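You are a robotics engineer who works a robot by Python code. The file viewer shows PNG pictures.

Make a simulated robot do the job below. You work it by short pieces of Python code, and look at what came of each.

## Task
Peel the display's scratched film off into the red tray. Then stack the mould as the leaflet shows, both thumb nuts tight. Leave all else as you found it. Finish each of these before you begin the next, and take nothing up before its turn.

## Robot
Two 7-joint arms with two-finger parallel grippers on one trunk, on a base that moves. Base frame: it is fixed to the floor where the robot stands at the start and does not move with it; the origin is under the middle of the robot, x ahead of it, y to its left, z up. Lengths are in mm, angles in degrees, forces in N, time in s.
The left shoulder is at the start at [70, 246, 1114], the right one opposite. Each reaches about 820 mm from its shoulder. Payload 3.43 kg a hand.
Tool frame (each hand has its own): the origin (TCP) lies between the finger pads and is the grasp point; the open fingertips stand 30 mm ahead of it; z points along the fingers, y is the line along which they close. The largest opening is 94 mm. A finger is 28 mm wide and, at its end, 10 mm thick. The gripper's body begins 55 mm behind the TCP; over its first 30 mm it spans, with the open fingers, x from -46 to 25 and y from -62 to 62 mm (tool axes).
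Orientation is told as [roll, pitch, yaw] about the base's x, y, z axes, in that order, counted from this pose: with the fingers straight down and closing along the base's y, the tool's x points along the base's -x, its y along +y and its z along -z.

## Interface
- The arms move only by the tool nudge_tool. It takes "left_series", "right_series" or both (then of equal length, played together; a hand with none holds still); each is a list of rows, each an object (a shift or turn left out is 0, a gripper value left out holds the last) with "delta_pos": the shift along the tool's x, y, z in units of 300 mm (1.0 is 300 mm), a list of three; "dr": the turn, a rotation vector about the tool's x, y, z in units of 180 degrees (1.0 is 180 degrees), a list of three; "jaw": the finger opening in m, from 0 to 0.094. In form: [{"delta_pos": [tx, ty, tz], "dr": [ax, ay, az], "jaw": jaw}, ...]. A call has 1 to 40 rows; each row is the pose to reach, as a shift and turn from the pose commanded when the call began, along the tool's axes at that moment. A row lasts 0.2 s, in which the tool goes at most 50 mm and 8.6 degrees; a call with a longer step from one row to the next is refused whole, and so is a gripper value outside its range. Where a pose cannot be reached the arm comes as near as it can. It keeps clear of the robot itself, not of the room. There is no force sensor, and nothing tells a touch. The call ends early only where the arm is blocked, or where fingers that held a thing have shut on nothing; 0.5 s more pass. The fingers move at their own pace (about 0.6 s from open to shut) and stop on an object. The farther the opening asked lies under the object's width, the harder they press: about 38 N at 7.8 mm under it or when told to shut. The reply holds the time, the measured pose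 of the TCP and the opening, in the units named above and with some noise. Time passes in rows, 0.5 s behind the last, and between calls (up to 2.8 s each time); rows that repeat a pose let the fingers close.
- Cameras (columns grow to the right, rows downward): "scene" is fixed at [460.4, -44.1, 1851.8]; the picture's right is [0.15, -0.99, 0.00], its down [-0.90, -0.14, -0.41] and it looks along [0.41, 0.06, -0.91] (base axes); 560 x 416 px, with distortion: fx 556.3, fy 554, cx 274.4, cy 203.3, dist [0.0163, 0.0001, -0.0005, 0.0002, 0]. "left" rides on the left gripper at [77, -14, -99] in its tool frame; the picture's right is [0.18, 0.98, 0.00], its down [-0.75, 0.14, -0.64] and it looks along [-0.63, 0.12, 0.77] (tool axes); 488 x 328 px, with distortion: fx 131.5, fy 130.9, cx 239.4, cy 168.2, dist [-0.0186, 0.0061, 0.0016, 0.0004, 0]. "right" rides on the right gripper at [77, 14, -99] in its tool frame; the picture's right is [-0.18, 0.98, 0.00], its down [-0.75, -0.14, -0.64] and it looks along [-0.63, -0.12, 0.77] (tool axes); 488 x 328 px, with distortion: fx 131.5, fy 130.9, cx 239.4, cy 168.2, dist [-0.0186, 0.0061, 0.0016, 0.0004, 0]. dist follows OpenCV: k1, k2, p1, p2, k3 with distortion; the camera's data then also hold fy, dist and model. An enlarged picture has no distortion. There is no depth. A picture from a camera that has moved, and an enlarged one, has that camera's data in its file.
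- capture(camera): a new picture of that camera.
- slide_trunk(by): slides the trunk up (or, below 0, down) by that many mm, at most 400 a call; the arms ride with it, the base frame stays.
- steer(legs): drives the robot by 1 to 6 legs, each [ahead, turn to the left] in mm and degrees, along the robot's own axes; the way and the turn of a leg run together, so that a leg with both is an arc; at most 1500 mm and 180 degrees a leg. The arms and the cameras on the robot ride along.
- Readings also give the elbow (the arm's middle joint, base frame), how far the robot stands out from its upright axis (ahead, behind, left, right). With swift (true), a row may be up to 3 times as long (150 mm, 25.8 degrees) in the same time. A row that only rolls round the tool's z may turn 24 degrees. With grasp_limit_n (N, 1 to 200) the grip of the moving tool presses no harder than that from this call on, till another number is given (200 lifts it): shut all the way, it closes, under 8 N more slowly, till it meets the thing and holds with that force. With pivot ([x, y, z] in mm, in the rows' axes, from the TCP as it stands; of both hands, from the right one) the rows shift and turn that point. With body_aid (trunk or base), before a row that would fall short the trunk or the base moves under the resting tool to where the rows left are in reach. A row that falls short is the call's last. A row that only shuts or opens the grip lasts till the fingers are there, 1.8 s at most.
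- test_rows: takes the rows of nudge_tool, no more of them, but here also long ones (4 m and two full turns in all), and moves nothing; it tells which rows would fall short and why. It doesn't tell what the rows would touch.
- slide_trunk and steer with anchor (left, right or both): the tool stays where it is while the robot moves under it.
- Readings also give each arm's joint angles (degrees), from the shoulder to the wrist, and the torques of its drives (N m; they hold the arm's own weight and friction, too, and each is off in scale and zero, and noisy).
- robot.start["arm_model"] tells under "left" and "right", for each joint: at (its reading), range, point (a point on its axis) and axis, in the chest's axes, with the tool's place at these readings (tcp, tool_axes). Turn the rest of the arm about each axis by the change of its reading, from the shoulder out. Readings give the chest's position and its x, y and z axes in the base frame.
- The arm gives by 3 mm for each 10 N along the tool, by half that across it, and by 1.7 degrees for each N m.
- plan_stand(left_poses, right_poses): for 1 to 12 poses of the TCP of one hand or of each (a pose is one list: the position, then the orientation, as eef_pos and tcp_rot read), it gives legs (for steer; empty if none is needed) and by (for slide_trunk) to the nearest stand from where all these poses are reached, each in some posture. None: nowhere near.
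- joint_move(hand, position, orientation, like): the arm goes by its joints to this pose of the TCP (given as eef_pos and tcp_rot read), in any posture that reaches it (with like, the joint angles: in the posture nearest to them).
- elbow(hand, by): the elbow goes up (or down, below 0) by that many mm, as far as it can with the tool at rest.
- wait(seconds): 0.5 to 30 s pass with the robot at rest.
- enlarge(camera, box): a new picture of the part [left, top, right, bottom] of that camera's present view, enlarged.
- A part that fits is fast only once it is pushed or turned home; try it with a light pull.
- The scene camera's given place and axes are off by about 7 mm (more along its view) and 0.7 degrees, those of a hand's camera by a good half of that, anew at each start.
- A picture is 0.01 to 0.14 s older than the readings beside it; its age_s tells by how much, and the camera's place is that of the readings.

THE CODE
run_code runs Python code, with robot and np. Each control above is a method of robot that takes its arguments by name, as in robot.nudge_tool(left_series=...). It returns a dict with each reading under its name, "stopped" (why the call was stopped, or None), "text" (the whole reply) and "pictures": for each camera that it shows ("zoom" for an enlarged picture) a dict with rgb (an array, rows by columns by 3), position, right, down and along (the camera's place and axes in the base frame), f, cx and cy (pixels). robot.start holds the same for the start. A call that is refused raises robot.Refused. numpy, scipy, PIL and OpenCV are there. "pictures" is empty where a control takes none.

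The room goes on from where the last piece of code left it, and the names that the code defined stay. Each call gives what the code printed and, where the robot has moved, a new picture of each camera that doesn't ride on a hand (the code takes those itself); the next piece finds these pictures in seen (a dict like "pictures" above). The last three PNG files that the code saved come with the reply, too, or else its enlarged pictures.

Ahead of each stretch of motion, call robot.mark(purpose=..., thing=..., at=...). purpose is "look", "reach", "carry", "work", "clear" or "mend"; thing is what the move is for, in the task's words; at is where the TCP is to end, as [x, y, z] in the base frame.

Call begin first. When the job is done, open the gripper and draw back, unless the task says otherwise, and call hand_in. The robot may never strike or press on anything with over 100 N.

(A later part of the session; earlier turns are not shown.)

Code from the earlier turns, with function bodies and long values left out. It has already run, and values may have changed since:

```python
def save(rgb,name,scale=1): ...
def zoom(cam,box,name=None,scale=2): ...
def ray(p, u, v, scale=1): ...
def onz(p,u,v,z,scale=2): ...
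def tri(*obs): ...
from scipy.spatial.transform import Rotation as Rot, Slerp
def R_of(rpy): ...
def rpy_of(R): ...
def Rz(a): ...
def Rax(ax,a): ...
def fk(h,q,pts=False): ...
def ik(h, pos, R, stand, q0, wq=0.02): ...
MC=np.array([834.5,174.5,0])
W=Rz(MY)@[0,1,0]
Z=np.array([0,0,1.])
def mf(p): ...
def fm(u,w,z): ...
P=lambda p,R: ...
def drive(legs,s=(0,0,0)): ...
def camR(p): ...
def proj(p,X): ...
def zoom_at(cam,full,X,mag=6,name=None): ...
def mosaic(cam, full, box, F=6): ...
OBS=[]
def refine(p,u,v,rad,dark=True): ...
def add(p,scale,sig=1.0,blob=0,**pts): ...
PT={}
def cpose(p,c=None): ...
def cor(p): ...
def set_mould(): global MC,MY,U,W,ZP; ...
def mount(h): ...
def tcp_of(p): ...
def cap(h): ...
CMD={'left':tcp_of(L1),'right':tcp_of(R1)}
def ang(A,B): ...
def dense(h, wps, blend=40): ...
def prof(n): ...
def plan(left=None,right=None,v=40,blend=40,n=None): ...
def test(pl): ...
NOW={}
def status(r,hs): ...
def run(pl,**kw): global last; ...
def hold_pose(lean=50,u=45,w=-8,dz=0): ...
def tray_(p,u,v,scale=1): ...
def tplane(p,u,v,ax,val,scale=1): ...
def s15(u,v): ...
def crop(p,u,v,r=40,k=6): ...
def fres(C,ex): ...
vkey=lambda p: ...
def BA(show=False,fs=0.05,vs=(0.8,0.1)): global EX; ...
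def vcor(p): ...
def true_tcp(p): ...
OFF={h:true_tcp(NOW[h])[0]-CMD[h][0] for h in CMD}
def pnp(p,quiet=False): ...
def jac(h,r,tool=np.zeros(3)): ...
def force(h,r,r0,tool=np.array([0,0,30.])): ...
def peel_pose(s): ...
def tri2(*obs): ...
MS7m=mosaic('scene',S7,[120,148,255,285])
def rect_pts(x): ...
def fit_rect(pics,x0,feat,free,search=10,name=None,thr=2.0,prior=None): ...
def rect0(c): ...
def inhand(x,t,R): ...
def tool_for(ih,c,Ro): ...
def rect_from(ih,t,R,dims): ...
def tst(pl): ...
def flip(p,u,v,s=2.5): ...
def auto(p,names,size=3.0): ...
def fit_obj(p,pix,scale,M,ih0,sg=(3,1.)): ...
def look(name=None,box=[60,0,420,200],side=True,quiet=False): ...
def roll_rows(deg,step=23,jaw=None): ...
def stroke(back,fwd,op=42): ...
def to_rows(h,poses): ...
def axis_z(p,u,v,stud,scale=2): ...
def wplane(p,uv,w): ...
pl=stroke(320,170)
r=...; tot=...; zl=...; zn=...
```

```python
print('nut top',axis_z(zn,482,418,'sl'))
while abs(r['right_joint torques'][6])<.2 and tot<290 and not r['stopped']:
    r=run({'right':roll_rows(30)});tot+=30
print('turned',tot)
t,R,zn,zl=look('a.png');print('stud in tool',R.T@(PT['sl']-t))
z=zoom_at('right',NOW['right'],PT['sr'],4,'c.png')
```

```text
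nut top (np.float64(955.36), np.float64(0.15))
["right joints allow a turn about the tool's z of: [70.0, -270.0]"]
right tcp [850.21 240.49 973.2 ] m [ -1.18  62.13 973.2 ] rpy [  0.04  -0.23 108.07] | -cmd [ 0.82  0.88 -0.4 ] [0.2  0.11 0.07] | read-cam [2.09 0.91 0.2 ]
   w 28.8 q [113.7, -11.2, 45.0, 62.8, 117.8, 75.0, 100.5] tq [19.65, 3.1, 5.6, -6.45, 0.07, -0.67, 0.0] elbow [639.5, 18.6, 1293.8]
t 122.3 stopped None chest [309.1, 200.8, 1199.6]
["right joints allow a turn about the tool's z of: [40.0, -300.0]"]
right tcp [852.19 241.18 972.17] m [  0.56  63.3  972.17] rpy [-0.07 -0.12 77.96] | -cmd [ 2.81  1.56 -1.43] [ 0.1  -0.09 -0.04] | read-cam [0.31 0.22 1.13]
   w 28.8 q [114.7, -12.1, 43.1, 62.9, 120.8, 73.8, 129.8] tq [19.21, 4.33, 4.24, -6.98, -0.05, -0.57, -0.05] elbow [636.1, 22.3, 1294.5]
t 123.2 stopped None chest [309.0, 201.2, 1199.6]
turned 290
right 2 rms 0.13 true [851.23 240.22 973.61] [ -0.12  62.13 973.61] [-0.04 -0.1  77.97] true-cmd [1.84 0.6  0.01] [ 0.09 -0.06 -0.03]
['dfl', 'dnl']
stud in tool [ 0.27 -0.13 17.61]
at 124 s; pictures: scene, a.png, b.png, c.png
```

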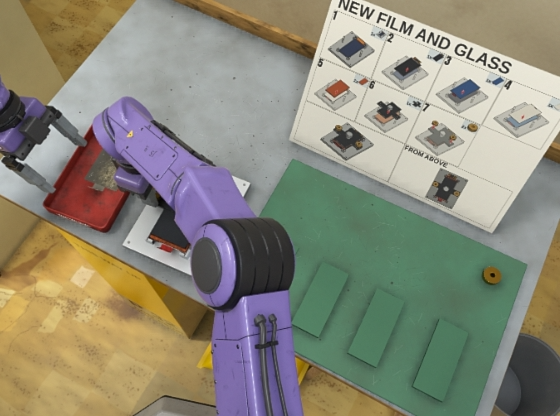

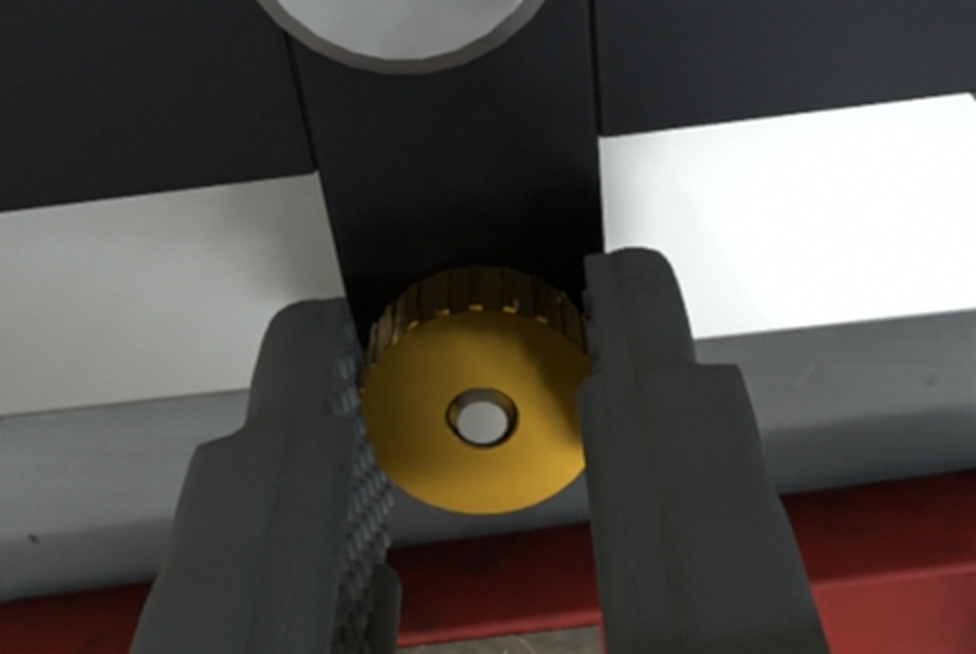

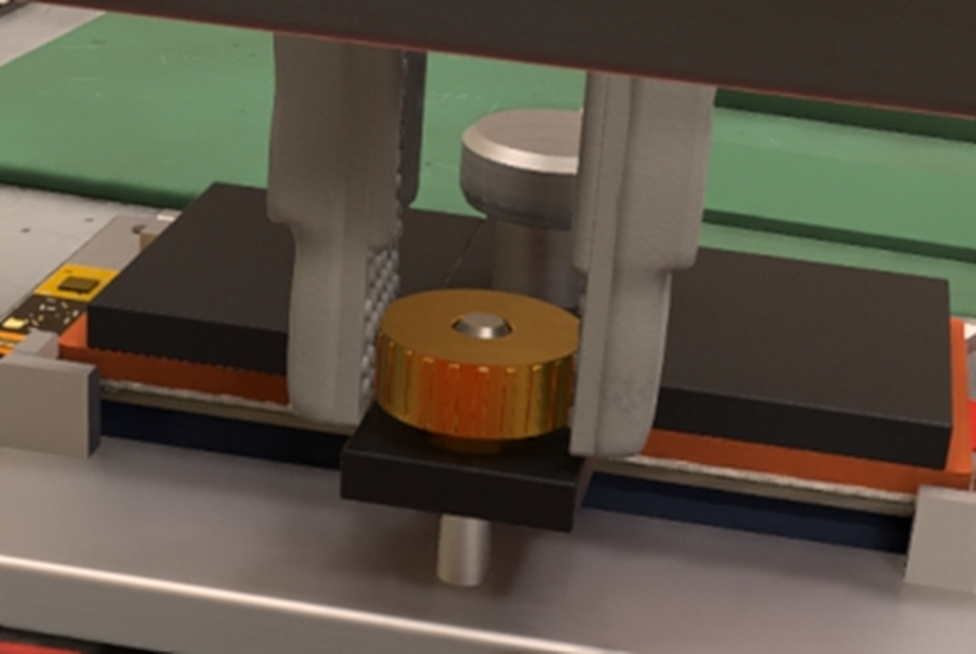

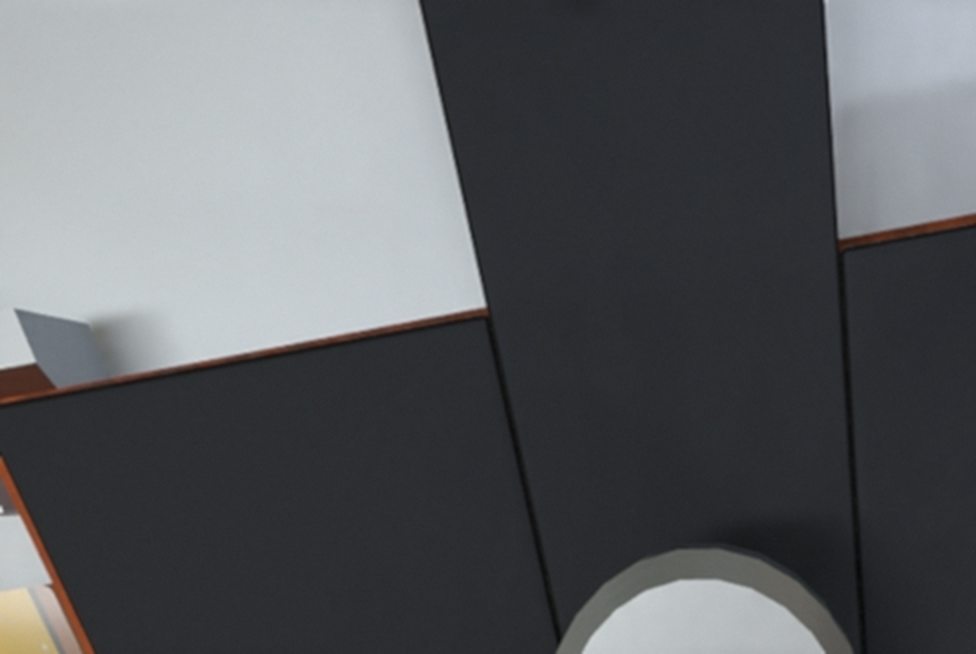

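```python
def avg_zoom(cam,box,n=6):
    zs_=[zoom(cam,box) for i in range(n)];z=zs_[0];z['cam']=cam;z['avg']=np.mean([q['rgb'].astype(float) for q in zs_],0);return z
z=avg_zoom('left',[230,166,252,182]);save(np.clip((z['avg']/255)**.5*330,0,255)[::-1,::-1],'a.png',2)
zl35=z;print(z['f'])
```

```text
1998.2
at 124 s; pictures: a.png
```

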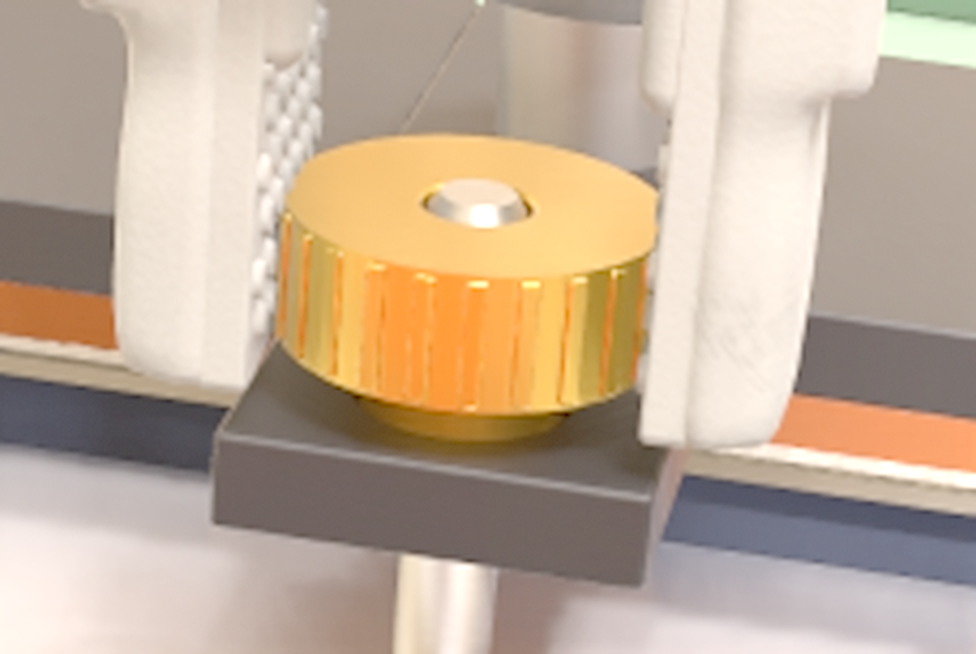

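```python
r=run({'right':roll_rows(35)});tot+=35
t,R,zn,zl=look('a.png');print('stud in tool',R.T@(PT['sl']-t))
```

```text
["right joints allow a turn about the tool's z of: [10.0, -340.0]"]
right tcp [851.33 240.02 973.74] m [  0.03  61.96 973.74] rpy [ 0.03 -0.04 42.89] | -cmd [1.95 0.4  0.14] [ 0.05 -0.   -0.11] | read-cam [0.47 1.08 1.06]
   w 28.8 q [116.9, -14.3, 39.3, 63.2, 127.0, 71.9, 163.5] tq [18.39, 4.57, 4.15, -6.81, -0.09, -0.31, 0.0] elbow [632.8, 32.8, 1303.1]
t 124.7 stopped None chest [310.4, 201.0, 1199.4]
right 2 rms 0.03 true [851.45 240.14 973.51] [  0.11  62.1  973.51] [ 0.02 -0.03 42.95] true-cmd [ 2.06  0.52 -0.09] [ 0.04 -0.01 -0.05]
['dfr', 'dnl']
stud in tool [ 0.23 -0.05 17.51]
at 126 s; pictures: scene, a.png, b.png
```

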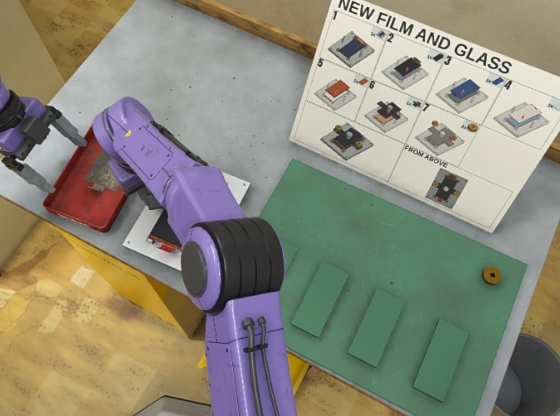

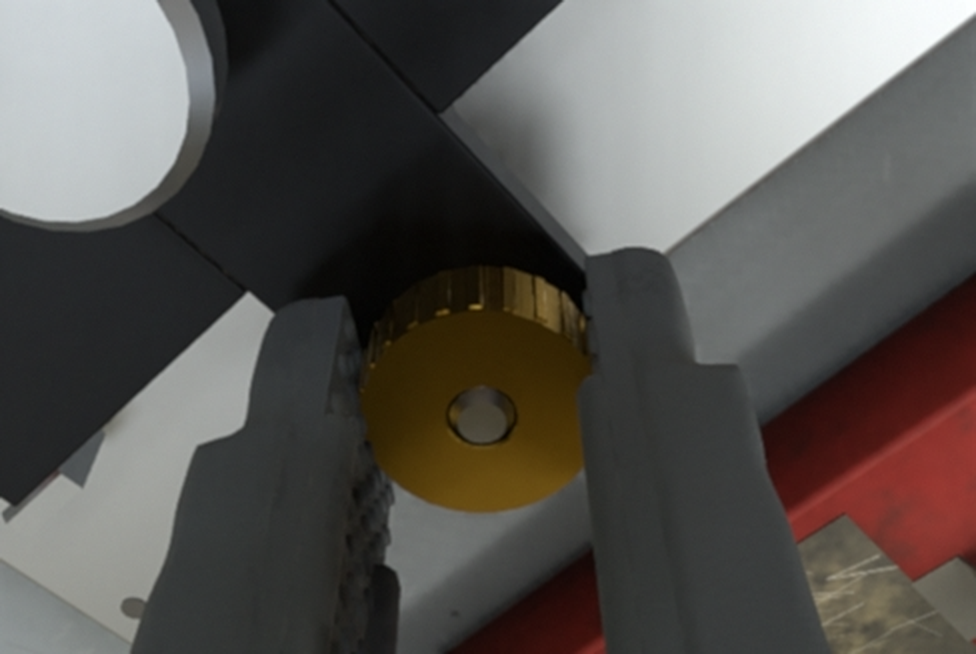

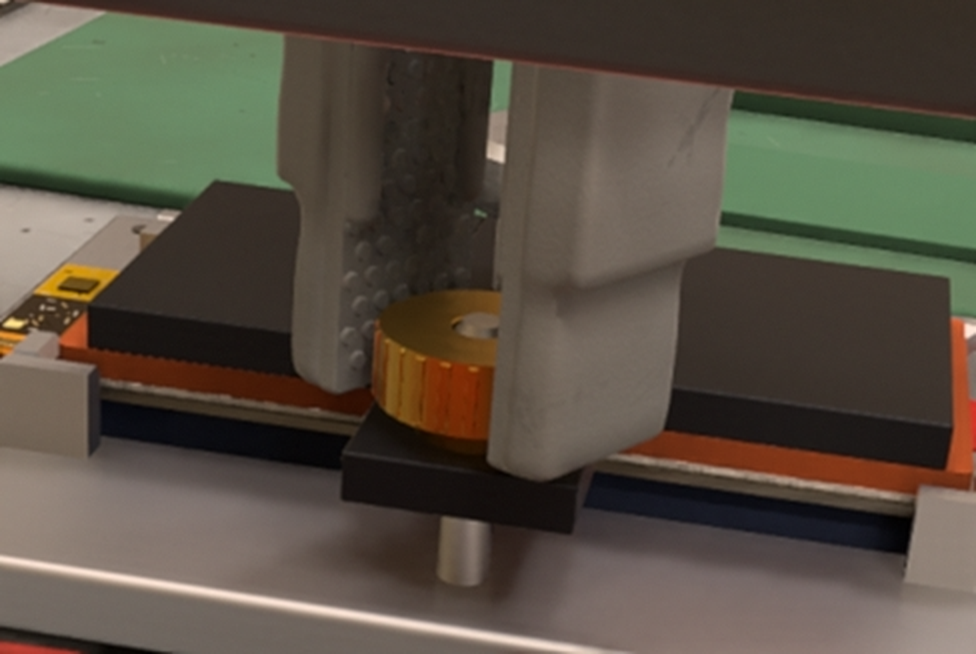

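```python
PL_CMD=CMD['right'][0].copy()
p0,R0_=CMD['right'];y0=rpy_of(R0_)[2];print(y0)
robot.mark(purpose='clear',thing='the first thumb nut',at=p0.tolist())
r=run({'right':[(p0,R0_,44)]})
OFF['right']=np.array([3.8,.7,-.7]);pn=np.r_[PT['nut2'][:2],940.1]-OFF['right'];Rn=Rz(157)@R0_
pl=plan(right=[(np.r_[p0[:2],1016],Rz(8)@R0_,44),(np.r_[(p0+(pn-p0)*.3)[:2],1014],Rz(52)@R0_,46),(pn+Z*42,Rz(150)@R0_,48),(pn,Rn,48)],blend=30,v=40)
print([mf(p).round(0).tolist() for p,_,_ in pl['right']]);print(len(pl['right']))
if tst(pl):
    robot.mark(purpose='reach',thing='the second thumb nut',at=np.r_[PT['nut2'][:2],940.1].tolist())
    r=run(pl);st40=r
    MR40=mosaic('right',NOW['right'],[160,90,320,200]);save(MR40['rgb'],'a.png',1.3)
    MS40=mosaic('scene',cap('scene'),[120,148,255,285]);save(MS40['rgb'],'b.png',1.2)
    ML40=mosaic('left',cap('left'),[195,145,285,200]);save(ML40['rgb'][::-1,::-1],'c.png',2.5)
```

```text
43.000000000000185
["right joints allow a turn about the tool's z of: [10.0, -340.0]"]
right tcp [851.15 240.28 973.14] m [ -0.21  62.17 973.14] rpy [-0.04 -0.02 42.95] | -cmd [ 1.77  0.66 -0.46] [-0.01 -0.04 -0.05] | read-cam [1.45 0.92 2.36]
   w 43.5 q [116.9, -14.3, 39.3, 63.0, 127.0, 72.1, 163.3] tq [16.77, 3.47, 3.25, -5.65, 0.13, -0.05, -0.1] elbow [632.8, 32.8, 1303.1]
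t 126.2 stopped None chest [310.2, 201.2, 1199.4]
[[-2.0, 61.0, 981.0], [-2.0, 61.0, 1002.0], [1.0, 44.0, 1016.0], [7.0, 12.0, 1015.0], [13.0, -21.0, 1015.0], [18.0, -53.0, 1015.0], [24.0, -85.0, 1014.0], [30.0, -118.0, 1014.0], [36.0, -151.0, 1012.0], [42.0, -185.0, 1009.0], [48.0, -219.0, 1007.0], [54.0, -253.0, 1004.0], [60.0, -287.0, 1002.0], [66.0, -321.0, 999.0], [72.0, -355.0, 997.0], [78.0, -389.0, 994.0], [84.0, -423.0, 992.0], [90.0, -456.0, 989.0], [96.0, -490.0, 987.0], [102.0, -524.0, 984.0], [105.0, -542.0, 970.0], [105.0, -542.0, 949.0], [105.0, -542.0, 941.0]]
23
every row is in reach
["right joints allow a turn about the tool's z of: [230.0, -120.0]"]
right tcp [ 802.52 -370.32  939.23] m [ 109.33 -540.49  939.23] rpy [  -0.2    -0.06 -160.07] | -cmd [ 4.46  0.64 -1.57] [ 0.17  0.12 -0.07] | read-cam [ 1.28 -0.28 -0.23]
   w 46.8 q [124.9, 58.6, 20.9, 70.3, 102.1, 74.4, -50.4] tq [14.08, -6.5, 5.93, -3.28, -0.03, -0.13, -0.07] elbow [504.7, -295.8, 1268.7]
t 131.4 stopped None chest [310.1, 200.7, 1199.9]
at 131 s; pictures: scene, a.png, b.png, c.png
```

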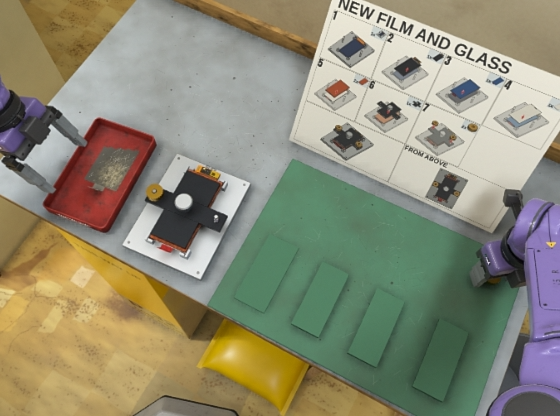

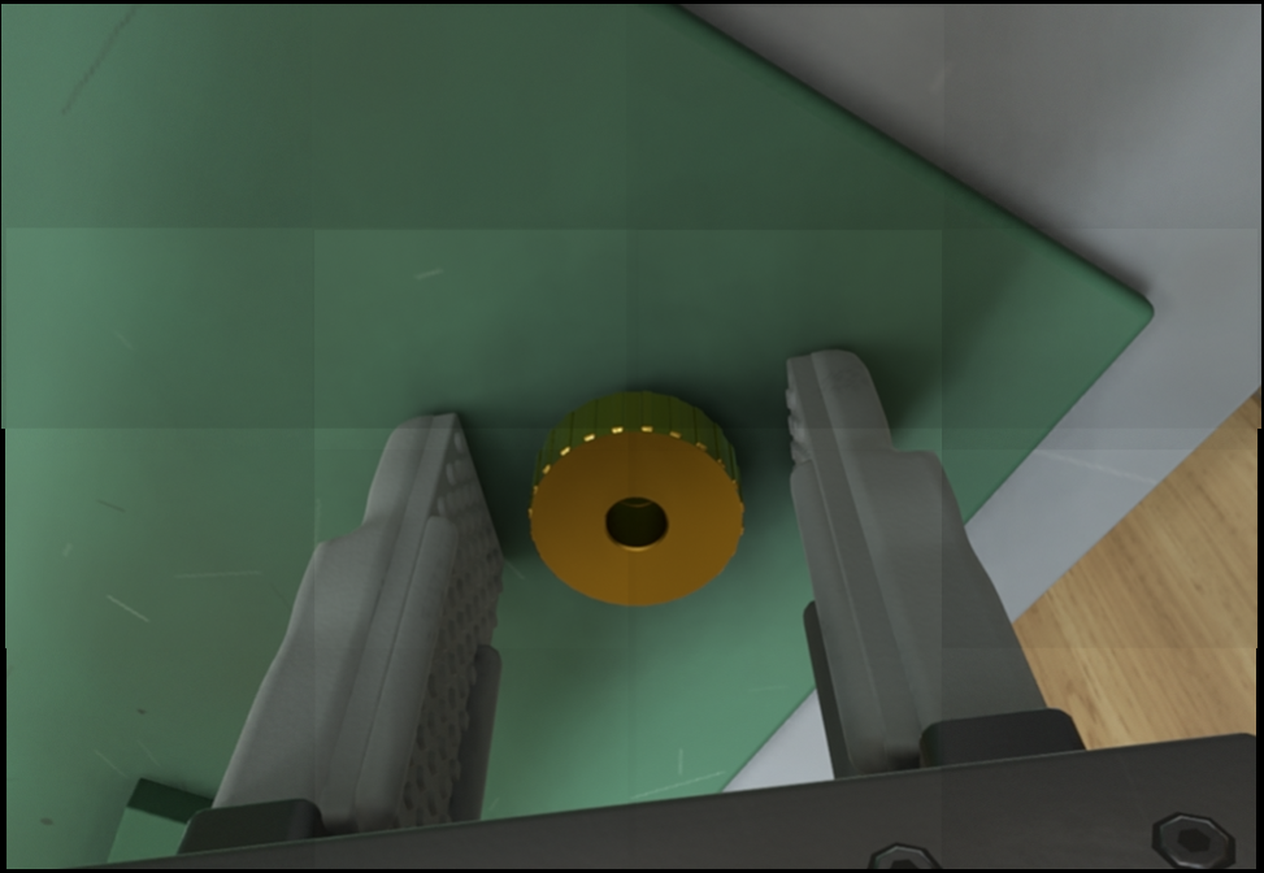

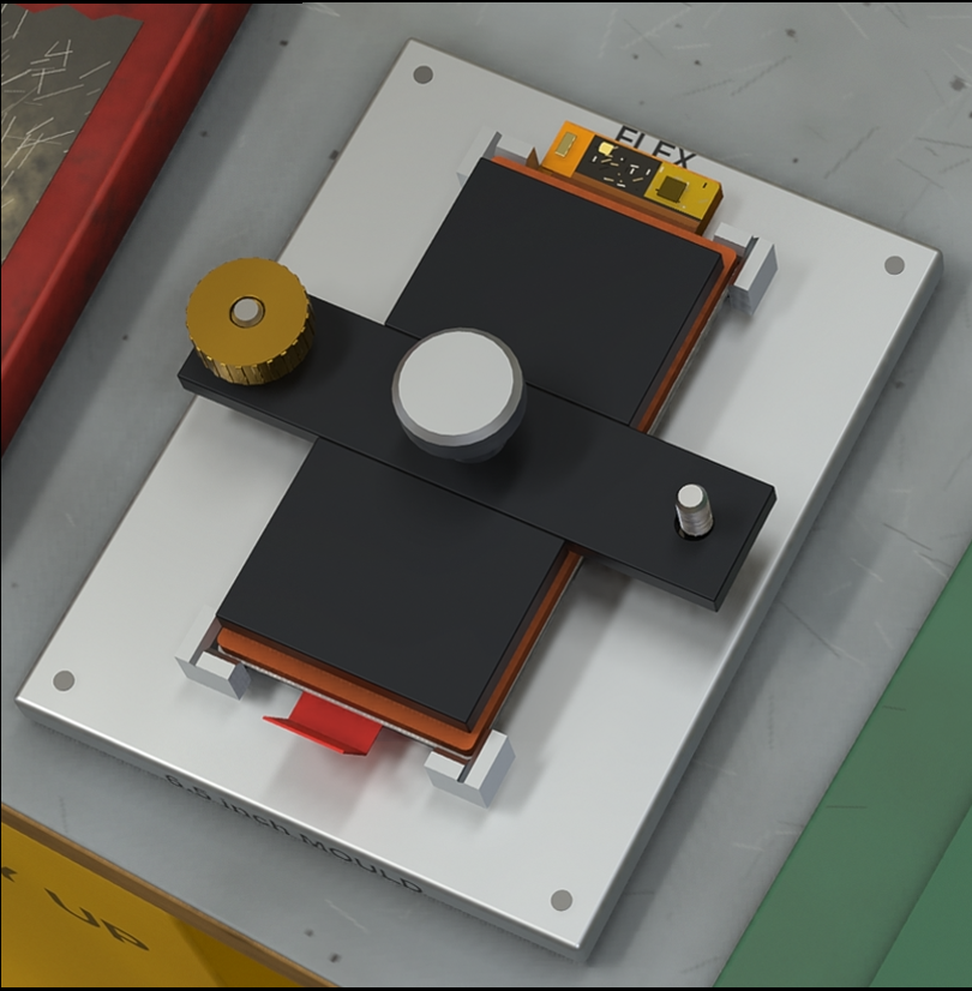

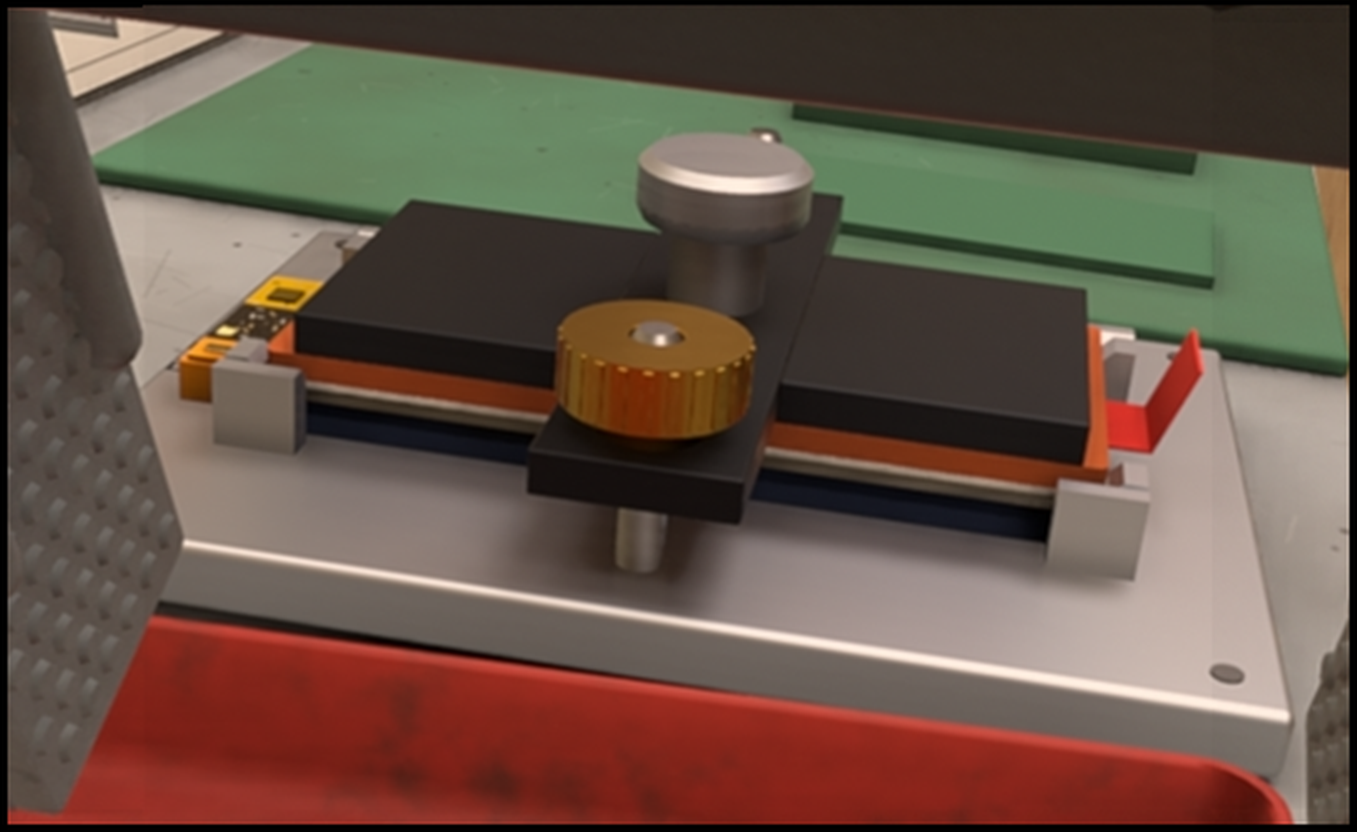

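```python
MPTS=['dfl','dfr','dnl','dnr','sl','sr','Ano','Afo','Afi','Ani','Aei','Aeo','Dno','Dni','Dfi','Dfo']
def dots(p):
    k=len(OBS);auto(p,['dfl','dfr','dnl','dnr']);o={n:onz(vcor(q),u,v,ZP,1) for n,q,u,v,s in OBS[k:]};del OBS[k:];return o
D0=dots(MS7m);PT0={n:PT[n].copy() for n in MPTS}
def update_mould(p):
    D=dots(p);A=np.array([D0[n][:2] for n in D]);B=np.array([D[n][:2] for n in D]);a=A-A.mean(0);b=B-B.mean(0)
    th=np.degrees(np.arctan2((a[:,0]*b[:,1]-a[:,1]*b[:,0]).sum(),(a*b).sum()));print('mould moved',B.mean(0)-A.mean(0),th,list(D))
    for n in MPTS: PT[n]=Rz(th)@(PT0[n]-np.r_[A.mean(0),0])+np.r_[B.mean(0),0]
    set_mould()
update_mould(MS40)
print('nut in tool',tplane(MR40,637,524,2,16.8,1.3))
p0,R0_=CMD['right']
OFF['right']=np.array([2.1,.5,0.]);Rs=R_of([0,0,5]);nh=tplane(MR40,637,524,2,16.8,1.3)*[1,0,0]
ps=np.r_[PT['sr'][:2],991.8]-OFF['right']-Rs@nh
pl=plan(right=[(p0+Z*40,Rz(7)@R0_),(np.r_[(p0+(ps-p0)*.6)[:2],1012],Rz(98)@R0_),(np.r_[ps[:2],1012],Rz(-4)@Rs),(ps,Rs)],blend=30,v=40)
pl['right']=[(p0,R0_,0)]+pl['right']
print([mf(p).round(0).tolist() for p,_,_ in pl['right']])
if tst(pl):
    robot.mark(purpose='carry',thing='the second thumb nut onto the right stud',at=np.r_[PT['sr'][:2],977].tolist())
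    r=run(pl);st41=r
    t,R,zn,zl=look('a.png',side=False);print('stud in tool',R.T@(PT['sr']-t))
```

```text
mould moved [0.13 0.3 ] -0.011605742293346264 ['dfl', 'dfr', 'dnl', 'dnr']
mould [835.55 180.43 915.29] -14.867942207193707 189.83905153707343 139.87368366153652
nut in tool [-1.24  0.03 16.8 ]
[[105.0, -543.0, 941.0], [105.0, -543.0, 949.0], [105.0, -542.0, 969.0], [102.0, -528.0, 982.0], [96.0, -503.0, 985.0], [91.0, -479.0, 988.0], [85.0, -454.0, 990.0], [80.0, -429.0, 993.0], [74.0, -405.0, 996.0], [68.0, -380.0, 998.0], [63.0, -355.0, 1001.0], [57.0, -330.0, 1004.0], [52.0, -306.0, 1007.0], [46.0, -281.0, 1009.0], [41.0, -256.0, 1012.0], [35.0, -232.0, 1012.0], [30.0, -208.0, 1012.0], [24.0, -185.0, 1012.0], [19.0, -161.0, 1012.0], [14.0, -137.0, 1012.0], [8.0, -113.0, 1012.0], [3.0, -89.0, 1012.0], [-2.0, -69.0, 1011.0], [-3.0, -63.0, 1000.0], [-3.0, -63.0, 992.0]]
every row is in reach
["right joints allow a turn about the tool's z of: [350.0, -20.0]"]
right tcp [818.29 122.26 992.66] m [ -1.76 -60.65 992.66] rpy [ 0.36 -0.11  4.92] | -cmd [1.98 2.42 0.86] [ 0.37 -0.08 -0.08] | read-cam [ 1.21  0.34 -0.36]
   w 28.0 q [118.2, 16.4, 52.0, 91.3, 99.1, 74.4, -149.7] tq [16.53, 1.99, 6.85, -3.18, 0.0, -0.05, -0.05] elbow [628.1, -121.4, 1319.1]
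t 137.1 stopped None chest [311.2, 201.5, 1200.9]
right 2 rms 0.12 true [817.95 122.21 991.68] [ -2.07 -60.79 991.68] [ 0.32 -0.09  4.86] true-cmd [ 1.64  2.36 -0.12] [ 0.33 -0.06 -0.14]
['dnl', 'dnr']
stud in tool [-1.49 -2.09 35.73]
at 137 s; pictures: scene, a.png
```

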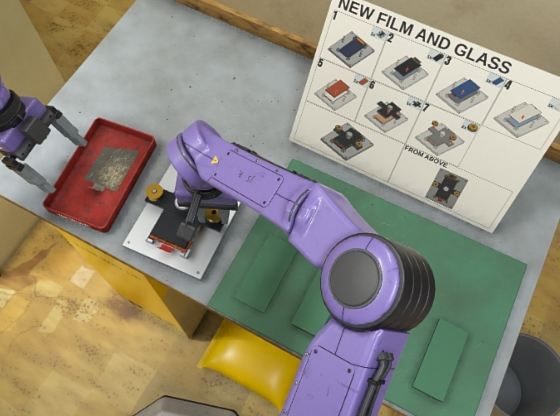

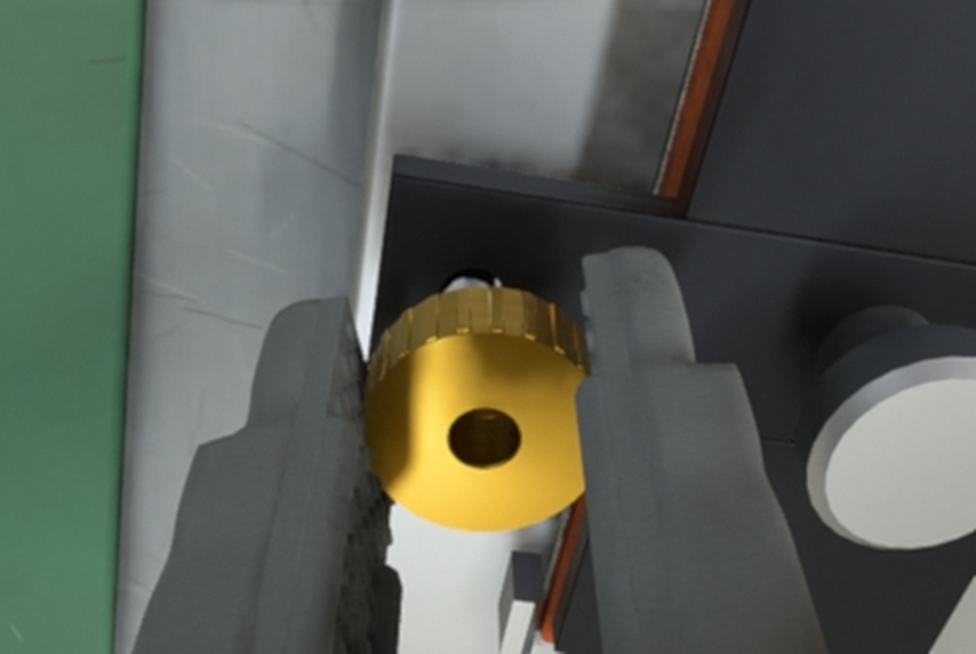

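```python
nh=tplane(zn,485,438.5,2,16.8,2);print(nh)
d=(PT['sr']-(t+R@np.array([nh[0],nh[1],33])))*[1,1,0];print(d)
p0,R0_=CMD['right'];R1_=Rot.from_rotvec(np.radians([-.25,0,0])).as_matrix()@R0_;d=d+(R0_-R1_)@[0,0,33]
r=run({'right':[(p0+d-Z*b,R1_,None) for b in(.5,1.8,4,7)]});st42=r
force('right',st42,st41);t,R,zn,zl=look('a.png',side=False);e=R.T@(PT['sr']-t);print('stud in tool',e)
if t[2]-CMD['right'][0][2]<1.0:
    d=(PT['sr']-(t+R@np.array([nh[0],nh[1],28])))*[.6,.6,0];p0,R0_=CMD['right']
    r=run({'right':[(p0+d-Z*b,R0_,None) for b in(3,6,8.5,10.5)]});st43=r
    force('right',st43,st41);t,R,zn,zl=look('a.png',side=False);print('stud in tool',R.T@(PT['sr']-t))
```

```text
[-1.78  0.04 16.8 ]
[-0.1  -2.13 -0.  ]
["right joints allow a turn about the tool's z of: [350.0, -20.0]"]
right tcp [818.68 119.29 984.02] m [ -0.62 -63.42 984.02] rpy [-0.12 -0.07  4.89] | -cmd [ 2.47  1.44 -0.78] [ 0.14 -0.08 -0.11] | read-cam [1.42 2.51 1.58]
   w 28.0 q [118.4, 15.7, 50.5, 91.2, 100.1, 73.1, -149.5] tq [16.24, 1.4, 7.04, -3.9, -0.04, -0.04, 0.0] elbow [629.0, -115.3, 1320.3]
t 138.4 stopped None chest [311.1, 201.2, 1198.9]
right force on hand (u,w,z) [-0.15 -0.02  0.12] resid [-0.28 -0.61  0.23 -0.68 -0.01  0.03  0.05]
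right 2 rms 0.09 true [818.02 119.87 984.17] [ -1.4  -63.03 984.17] [-0.08 -0.04  4.84] true-cmd [ 1.82  2.02 -0.63] [ 0.17 -0.05 -0.16]
['dnl', 'dnr']
stud in tool [-1.64  0.48 28.24]
["right joints allow a turn about the tool's z of: [340.0, -20.0]"]
right tcp [818.19 120.51 976.42] m [ -1.41 -62.37 976.42] rpy [-0.09 -0.07  4.94] | -cmd [2.08 2.4  2.12] [ 0.17 -0.08 -0.06] | read-cam [0.01 0.99 0.48]
   w 28.0 q [117.5, 15.4, 50.3, 91.0, 99.6, 72.2, -148.9] tq [13.88, 0.85, 5.72, -2.84, 0.14, 0.04, -0.07] elbow [627.5, -109.8, 1312.9]
t 139.5 stopped None chest [308.8, 200.7, 1198.6]
right force on hand (u,w,z) [ 0.71 -0.15  5.03] resid [-0.26 -0.51  0.13 -0.76 -0.    0.03 -0.02]
right 3 rms 2.11 true [818.01 120.11 976.44] [ -1.48 -62.8  976.44] [0.06 0.02 4.9 ] true-cmd [1.9  2.   2.14] [ 0.31  0.02 -0.1 ]
['dfr', 'dnl', 'dnr']
stud in tool [-1.67  0.18 20.5 ]
at 140 s; pictures: scene, a.png
```

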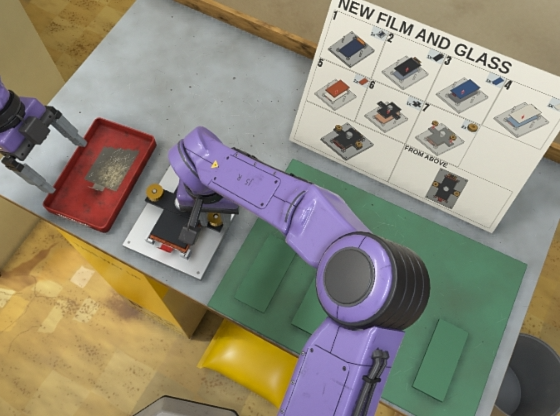

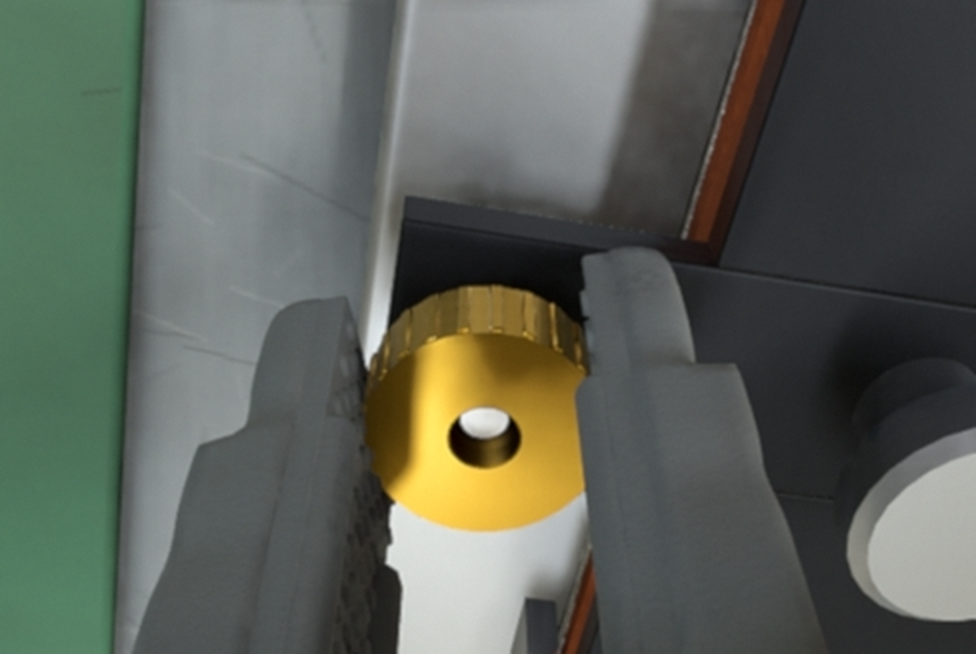

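```python
piv=np.array([-1.6,0,0]);p0,R0_=CMD['right'];ps_=roll_rows(312);rows=to_rows('right',ps_)
print(robot.test_rows(right_series=rows,pivot=piv.tolist())['text'])
robot.mark(purpose='work',thing='the second thumb nut',at=np.r_[PT['sr'][:2],973].tolist())
try:
    r=robot.nudge_tool(right_series=rows,pivot=piv.tolist());last=r
    PR_CMD=p0+R0_@piv;CMD['right']=(PR_CMD-ps_[-1][1]@piv,ps_[-1][1]);status(r,['right'])
    t,R,zn,zl=look('a.png',side=False);print('stud in tool',R.T@(PT['sr']-t))
except robot.Refused as e: print('refused',e)
```

```text
every row is in reach
right tcp [817.87 118.64 975.87] m [ -1.23 -64.26 975.87] rpy [-0.14 -0.25 53.32] | -cmd [1.14 1.67 1.57] [ 0.37 -0.26  0.32] | read-cam [ 1.73 -0.04  0.43]
   w 28.0 q [133.4, -4.7, 25.9, 91.2, 144.1, 53.6, 147.1] tq [15.21, 4.3, 0.39, -4.81, -0.23, -0.18, 0.02] elbow [597.6, -22.3, 1376.3]
t 143.3 stopped None chest [307.8, 201.2, 1200.0]
right 3 rms 0.19 true [818.47 119.22 976.15] [ -0.8  -63.55 976.15] [-0.16 -0.28 53.31] true-cmd [1.73 2.24 1.84] [ 0.38 -0.29  0.31]
['dfr', 'dnl', 'dnr']
stud in tool [-1.6  -0.15 20.22]
at 145 s; pictures: scene, a.png
```

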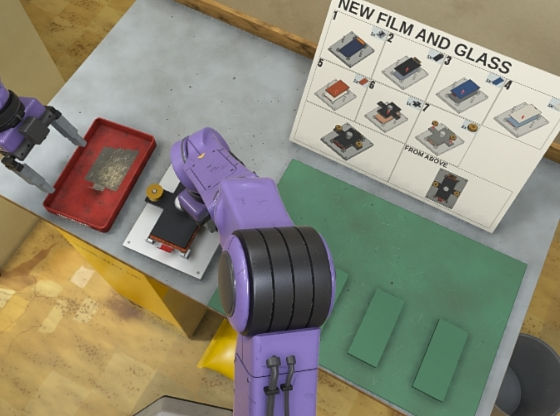

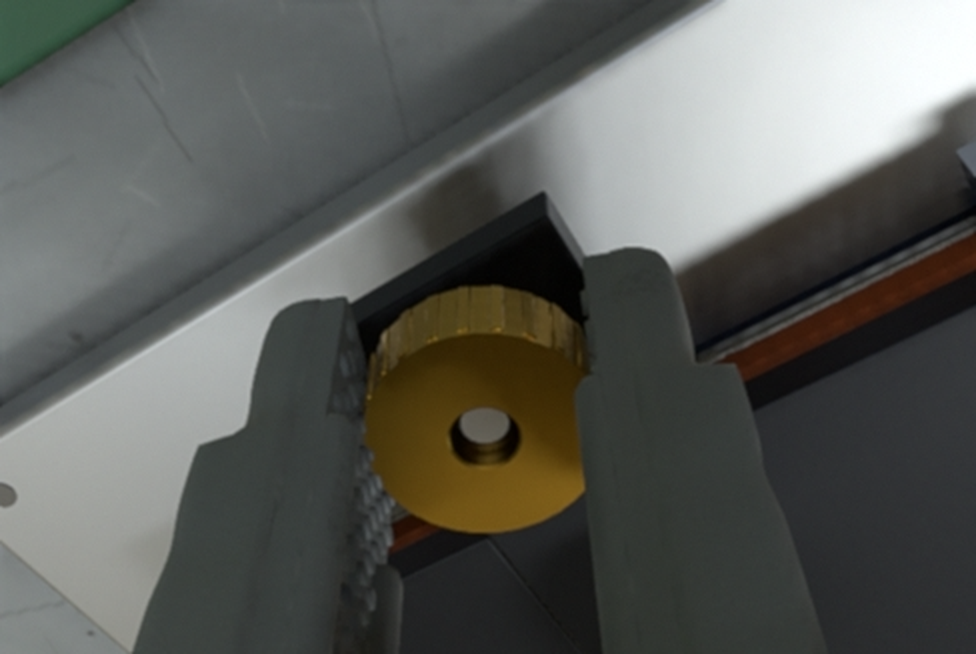

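```python
print('nut top',axis_z(zn,485,438.5,'sr'))
p0,R0_=CMD['right'];pc=PR_CMD.copy()
pl=stroke(320,328);pl['right']=[pl['right'][0],(pc,R0_@Rz(-7),None),(pc,R0_@Rz(-29),None)]+[(pc,R0_@Rz(a),None) for a in np.linspace(-29,-309,14)[1:]]+[(pc,R,j) for _,R,j in pl['right'][15:]]
print([round(x['dr'][2]*180) for x in to_rows('right',pl['right'])],[j for _,_,j in pl['right']])
tot2=312
if tst(pl):
    r=run(pl);tot2+=328
    t,R,zn,zl=look('a.png',side=False);print('stud in tool',R.T@(PT['sr']-t))
```

```text
nut top (np.float64(959.54), np.float64(0.22))
[0, -7, -29, -51, -72, -94, -115, -137, -158, -180, -201, -223, -244, -266, -287, -309, -320, -320, -309, -287, -265, -243, -222, -200, -178, -156, -134, -112, -90, -69, -47, -25, -3, 8] [42, None, None, None, None, None, None, None, None, None, None, None, None, None, None, None, None, 0, None, None, None, None, None, None, None, None, None, None, None, None, None, None, None, None]
every row is in reach
["right joints allow a turn about the tool's z of: [20.0, -340.0]"]
right tcp [819.63 120.17 971.46] m [  0.08 -62.33 971.46] rpy [-0.04 -0.11 44.86] | -cmd [ 1.93  1.92 -2.84] [ 0.3  -0.11 -0.14] | read-cam [-0.53  1.53  1.34]
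   w 28.7 q [133.4, -5.7, 25.3, 90.8, 145.5, 53.4, 155.0] tq [18.57, 4.25, 2.94, -6.93, 0.09, -0.3, 0.01] elbow [598.3, -12.7, 1377.8]
t 153.6 stopped None chest [311.2, 201.4, 1198.4]
right 3 rms 0.21 true [819.37 120.43 972.75] [ -0.25 -62.15 972.75] [-0.09 -0.11 44.81] true-cmd [ 1.67  2.18 -1.54] [ 0.27 -0.14 -0.19]
['dfr', 'dnl', 'dnr']
stud in tool [-0.18 -0.15 16.82]
at 154 s; pictures: scene, a.png
```

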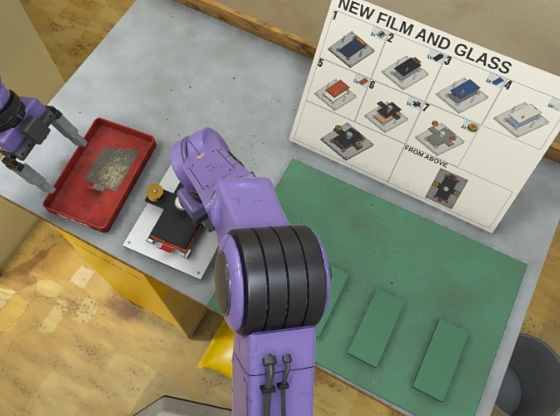

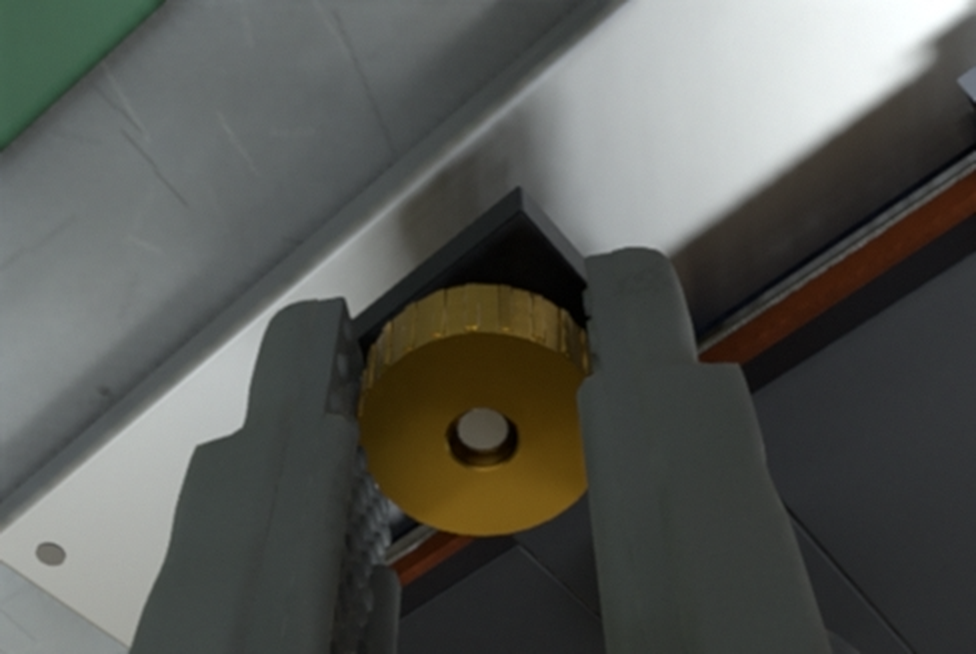

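```python
print('nut top',axis_z(zn,483,438.5,'sr'))
for i in range(2):
    pl=stroke(328,328)
    if not tst(pl): break
    r=run(pl);tot2+=328
    t,R,zn,zl=look('a.png');print('stud in tool',R.T@(PT['sr']-t),tot2)
    if r['stopped'] or abs(r['right_joint torques'][6])>.2 or np.abs((R.T@(PT['sr']-t))[:2]).max()>1.5: break
```

```text
nut top (np.float64(958.15), np.float64(0.21))
every row is in reach
["right joints allow a turn about the tool's z of: [20.0, -340.0]"]
right tcp [819.73 122.24 972.74] m [ -0.36 -60.3  972.74] rpy [ 0.04 -0.04 45.  ] | -cmd [ 2.04  3.99 -1.56] [0.31 0.   0.  ] | read-cam [-0.13 -0.24  0.56]
   w 28.7 q [132.5, -4.2, 26.7, 90.6, 142.2, 54.2, 156.4] tq [17.46, 3.85, 1.39, -6.12, -0.22, 0.06, -0.01] elbow [600.9, -24.4, 1374.6]
t 161.7 stopped None chest [311.3, 201.0, 1198.3]
right 3 rms 0.24 true [820.01 120.89 973.3 ] [  0.26 -61.54 973.3 ] [-0.03  0.   44.88] true-cmd [ 2.32  2.64 -1.  ] [ 0.23 -0.02 -0.12]
['dfr', 'dnl', 'dnr']
stud in tool [ 0.57 -0.04 17.37] 968
every row is in reach
["right joints allow a turn about the tool's z of: [20.0, -340.0]"]
right tcp [820.55 119.19 973.01] m [  1.22 -63.04 973.01] rpy [-0.06 -0.14 44.78] | -cmd [ 2.86  0.94 -1.29] [ 0.31 -0.14 -0.22] | read-cam [ 0.55  1.91 -0.21]
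   w 28.8 q [132.1, -3.4, 27.3, 90.7, 140.9, 54.3, 157.4] tq [17.1, 3.78, 1.27, -6.23, -0.17, -0.02, -0.07] elbow [602.5, -26.3, 1373.3]
t 170.8 stopped None chest [311.3, 201.2, 1198.8]
right 3 rms 0.28 true [819.94 120.89 973.56] [  0.2  -61.56 973.56] [-0.03 -0.13 44.6 ] true-cmd [ 2.25  2.63 -0.74] [ 0.32 -0.11 -0.39]
['dfr', 'dnl', 'dnr']
stud in tool [ 0.56 -0.09 17.62] 1296
at 171 s; pictures: scene, a.png, b.png
```

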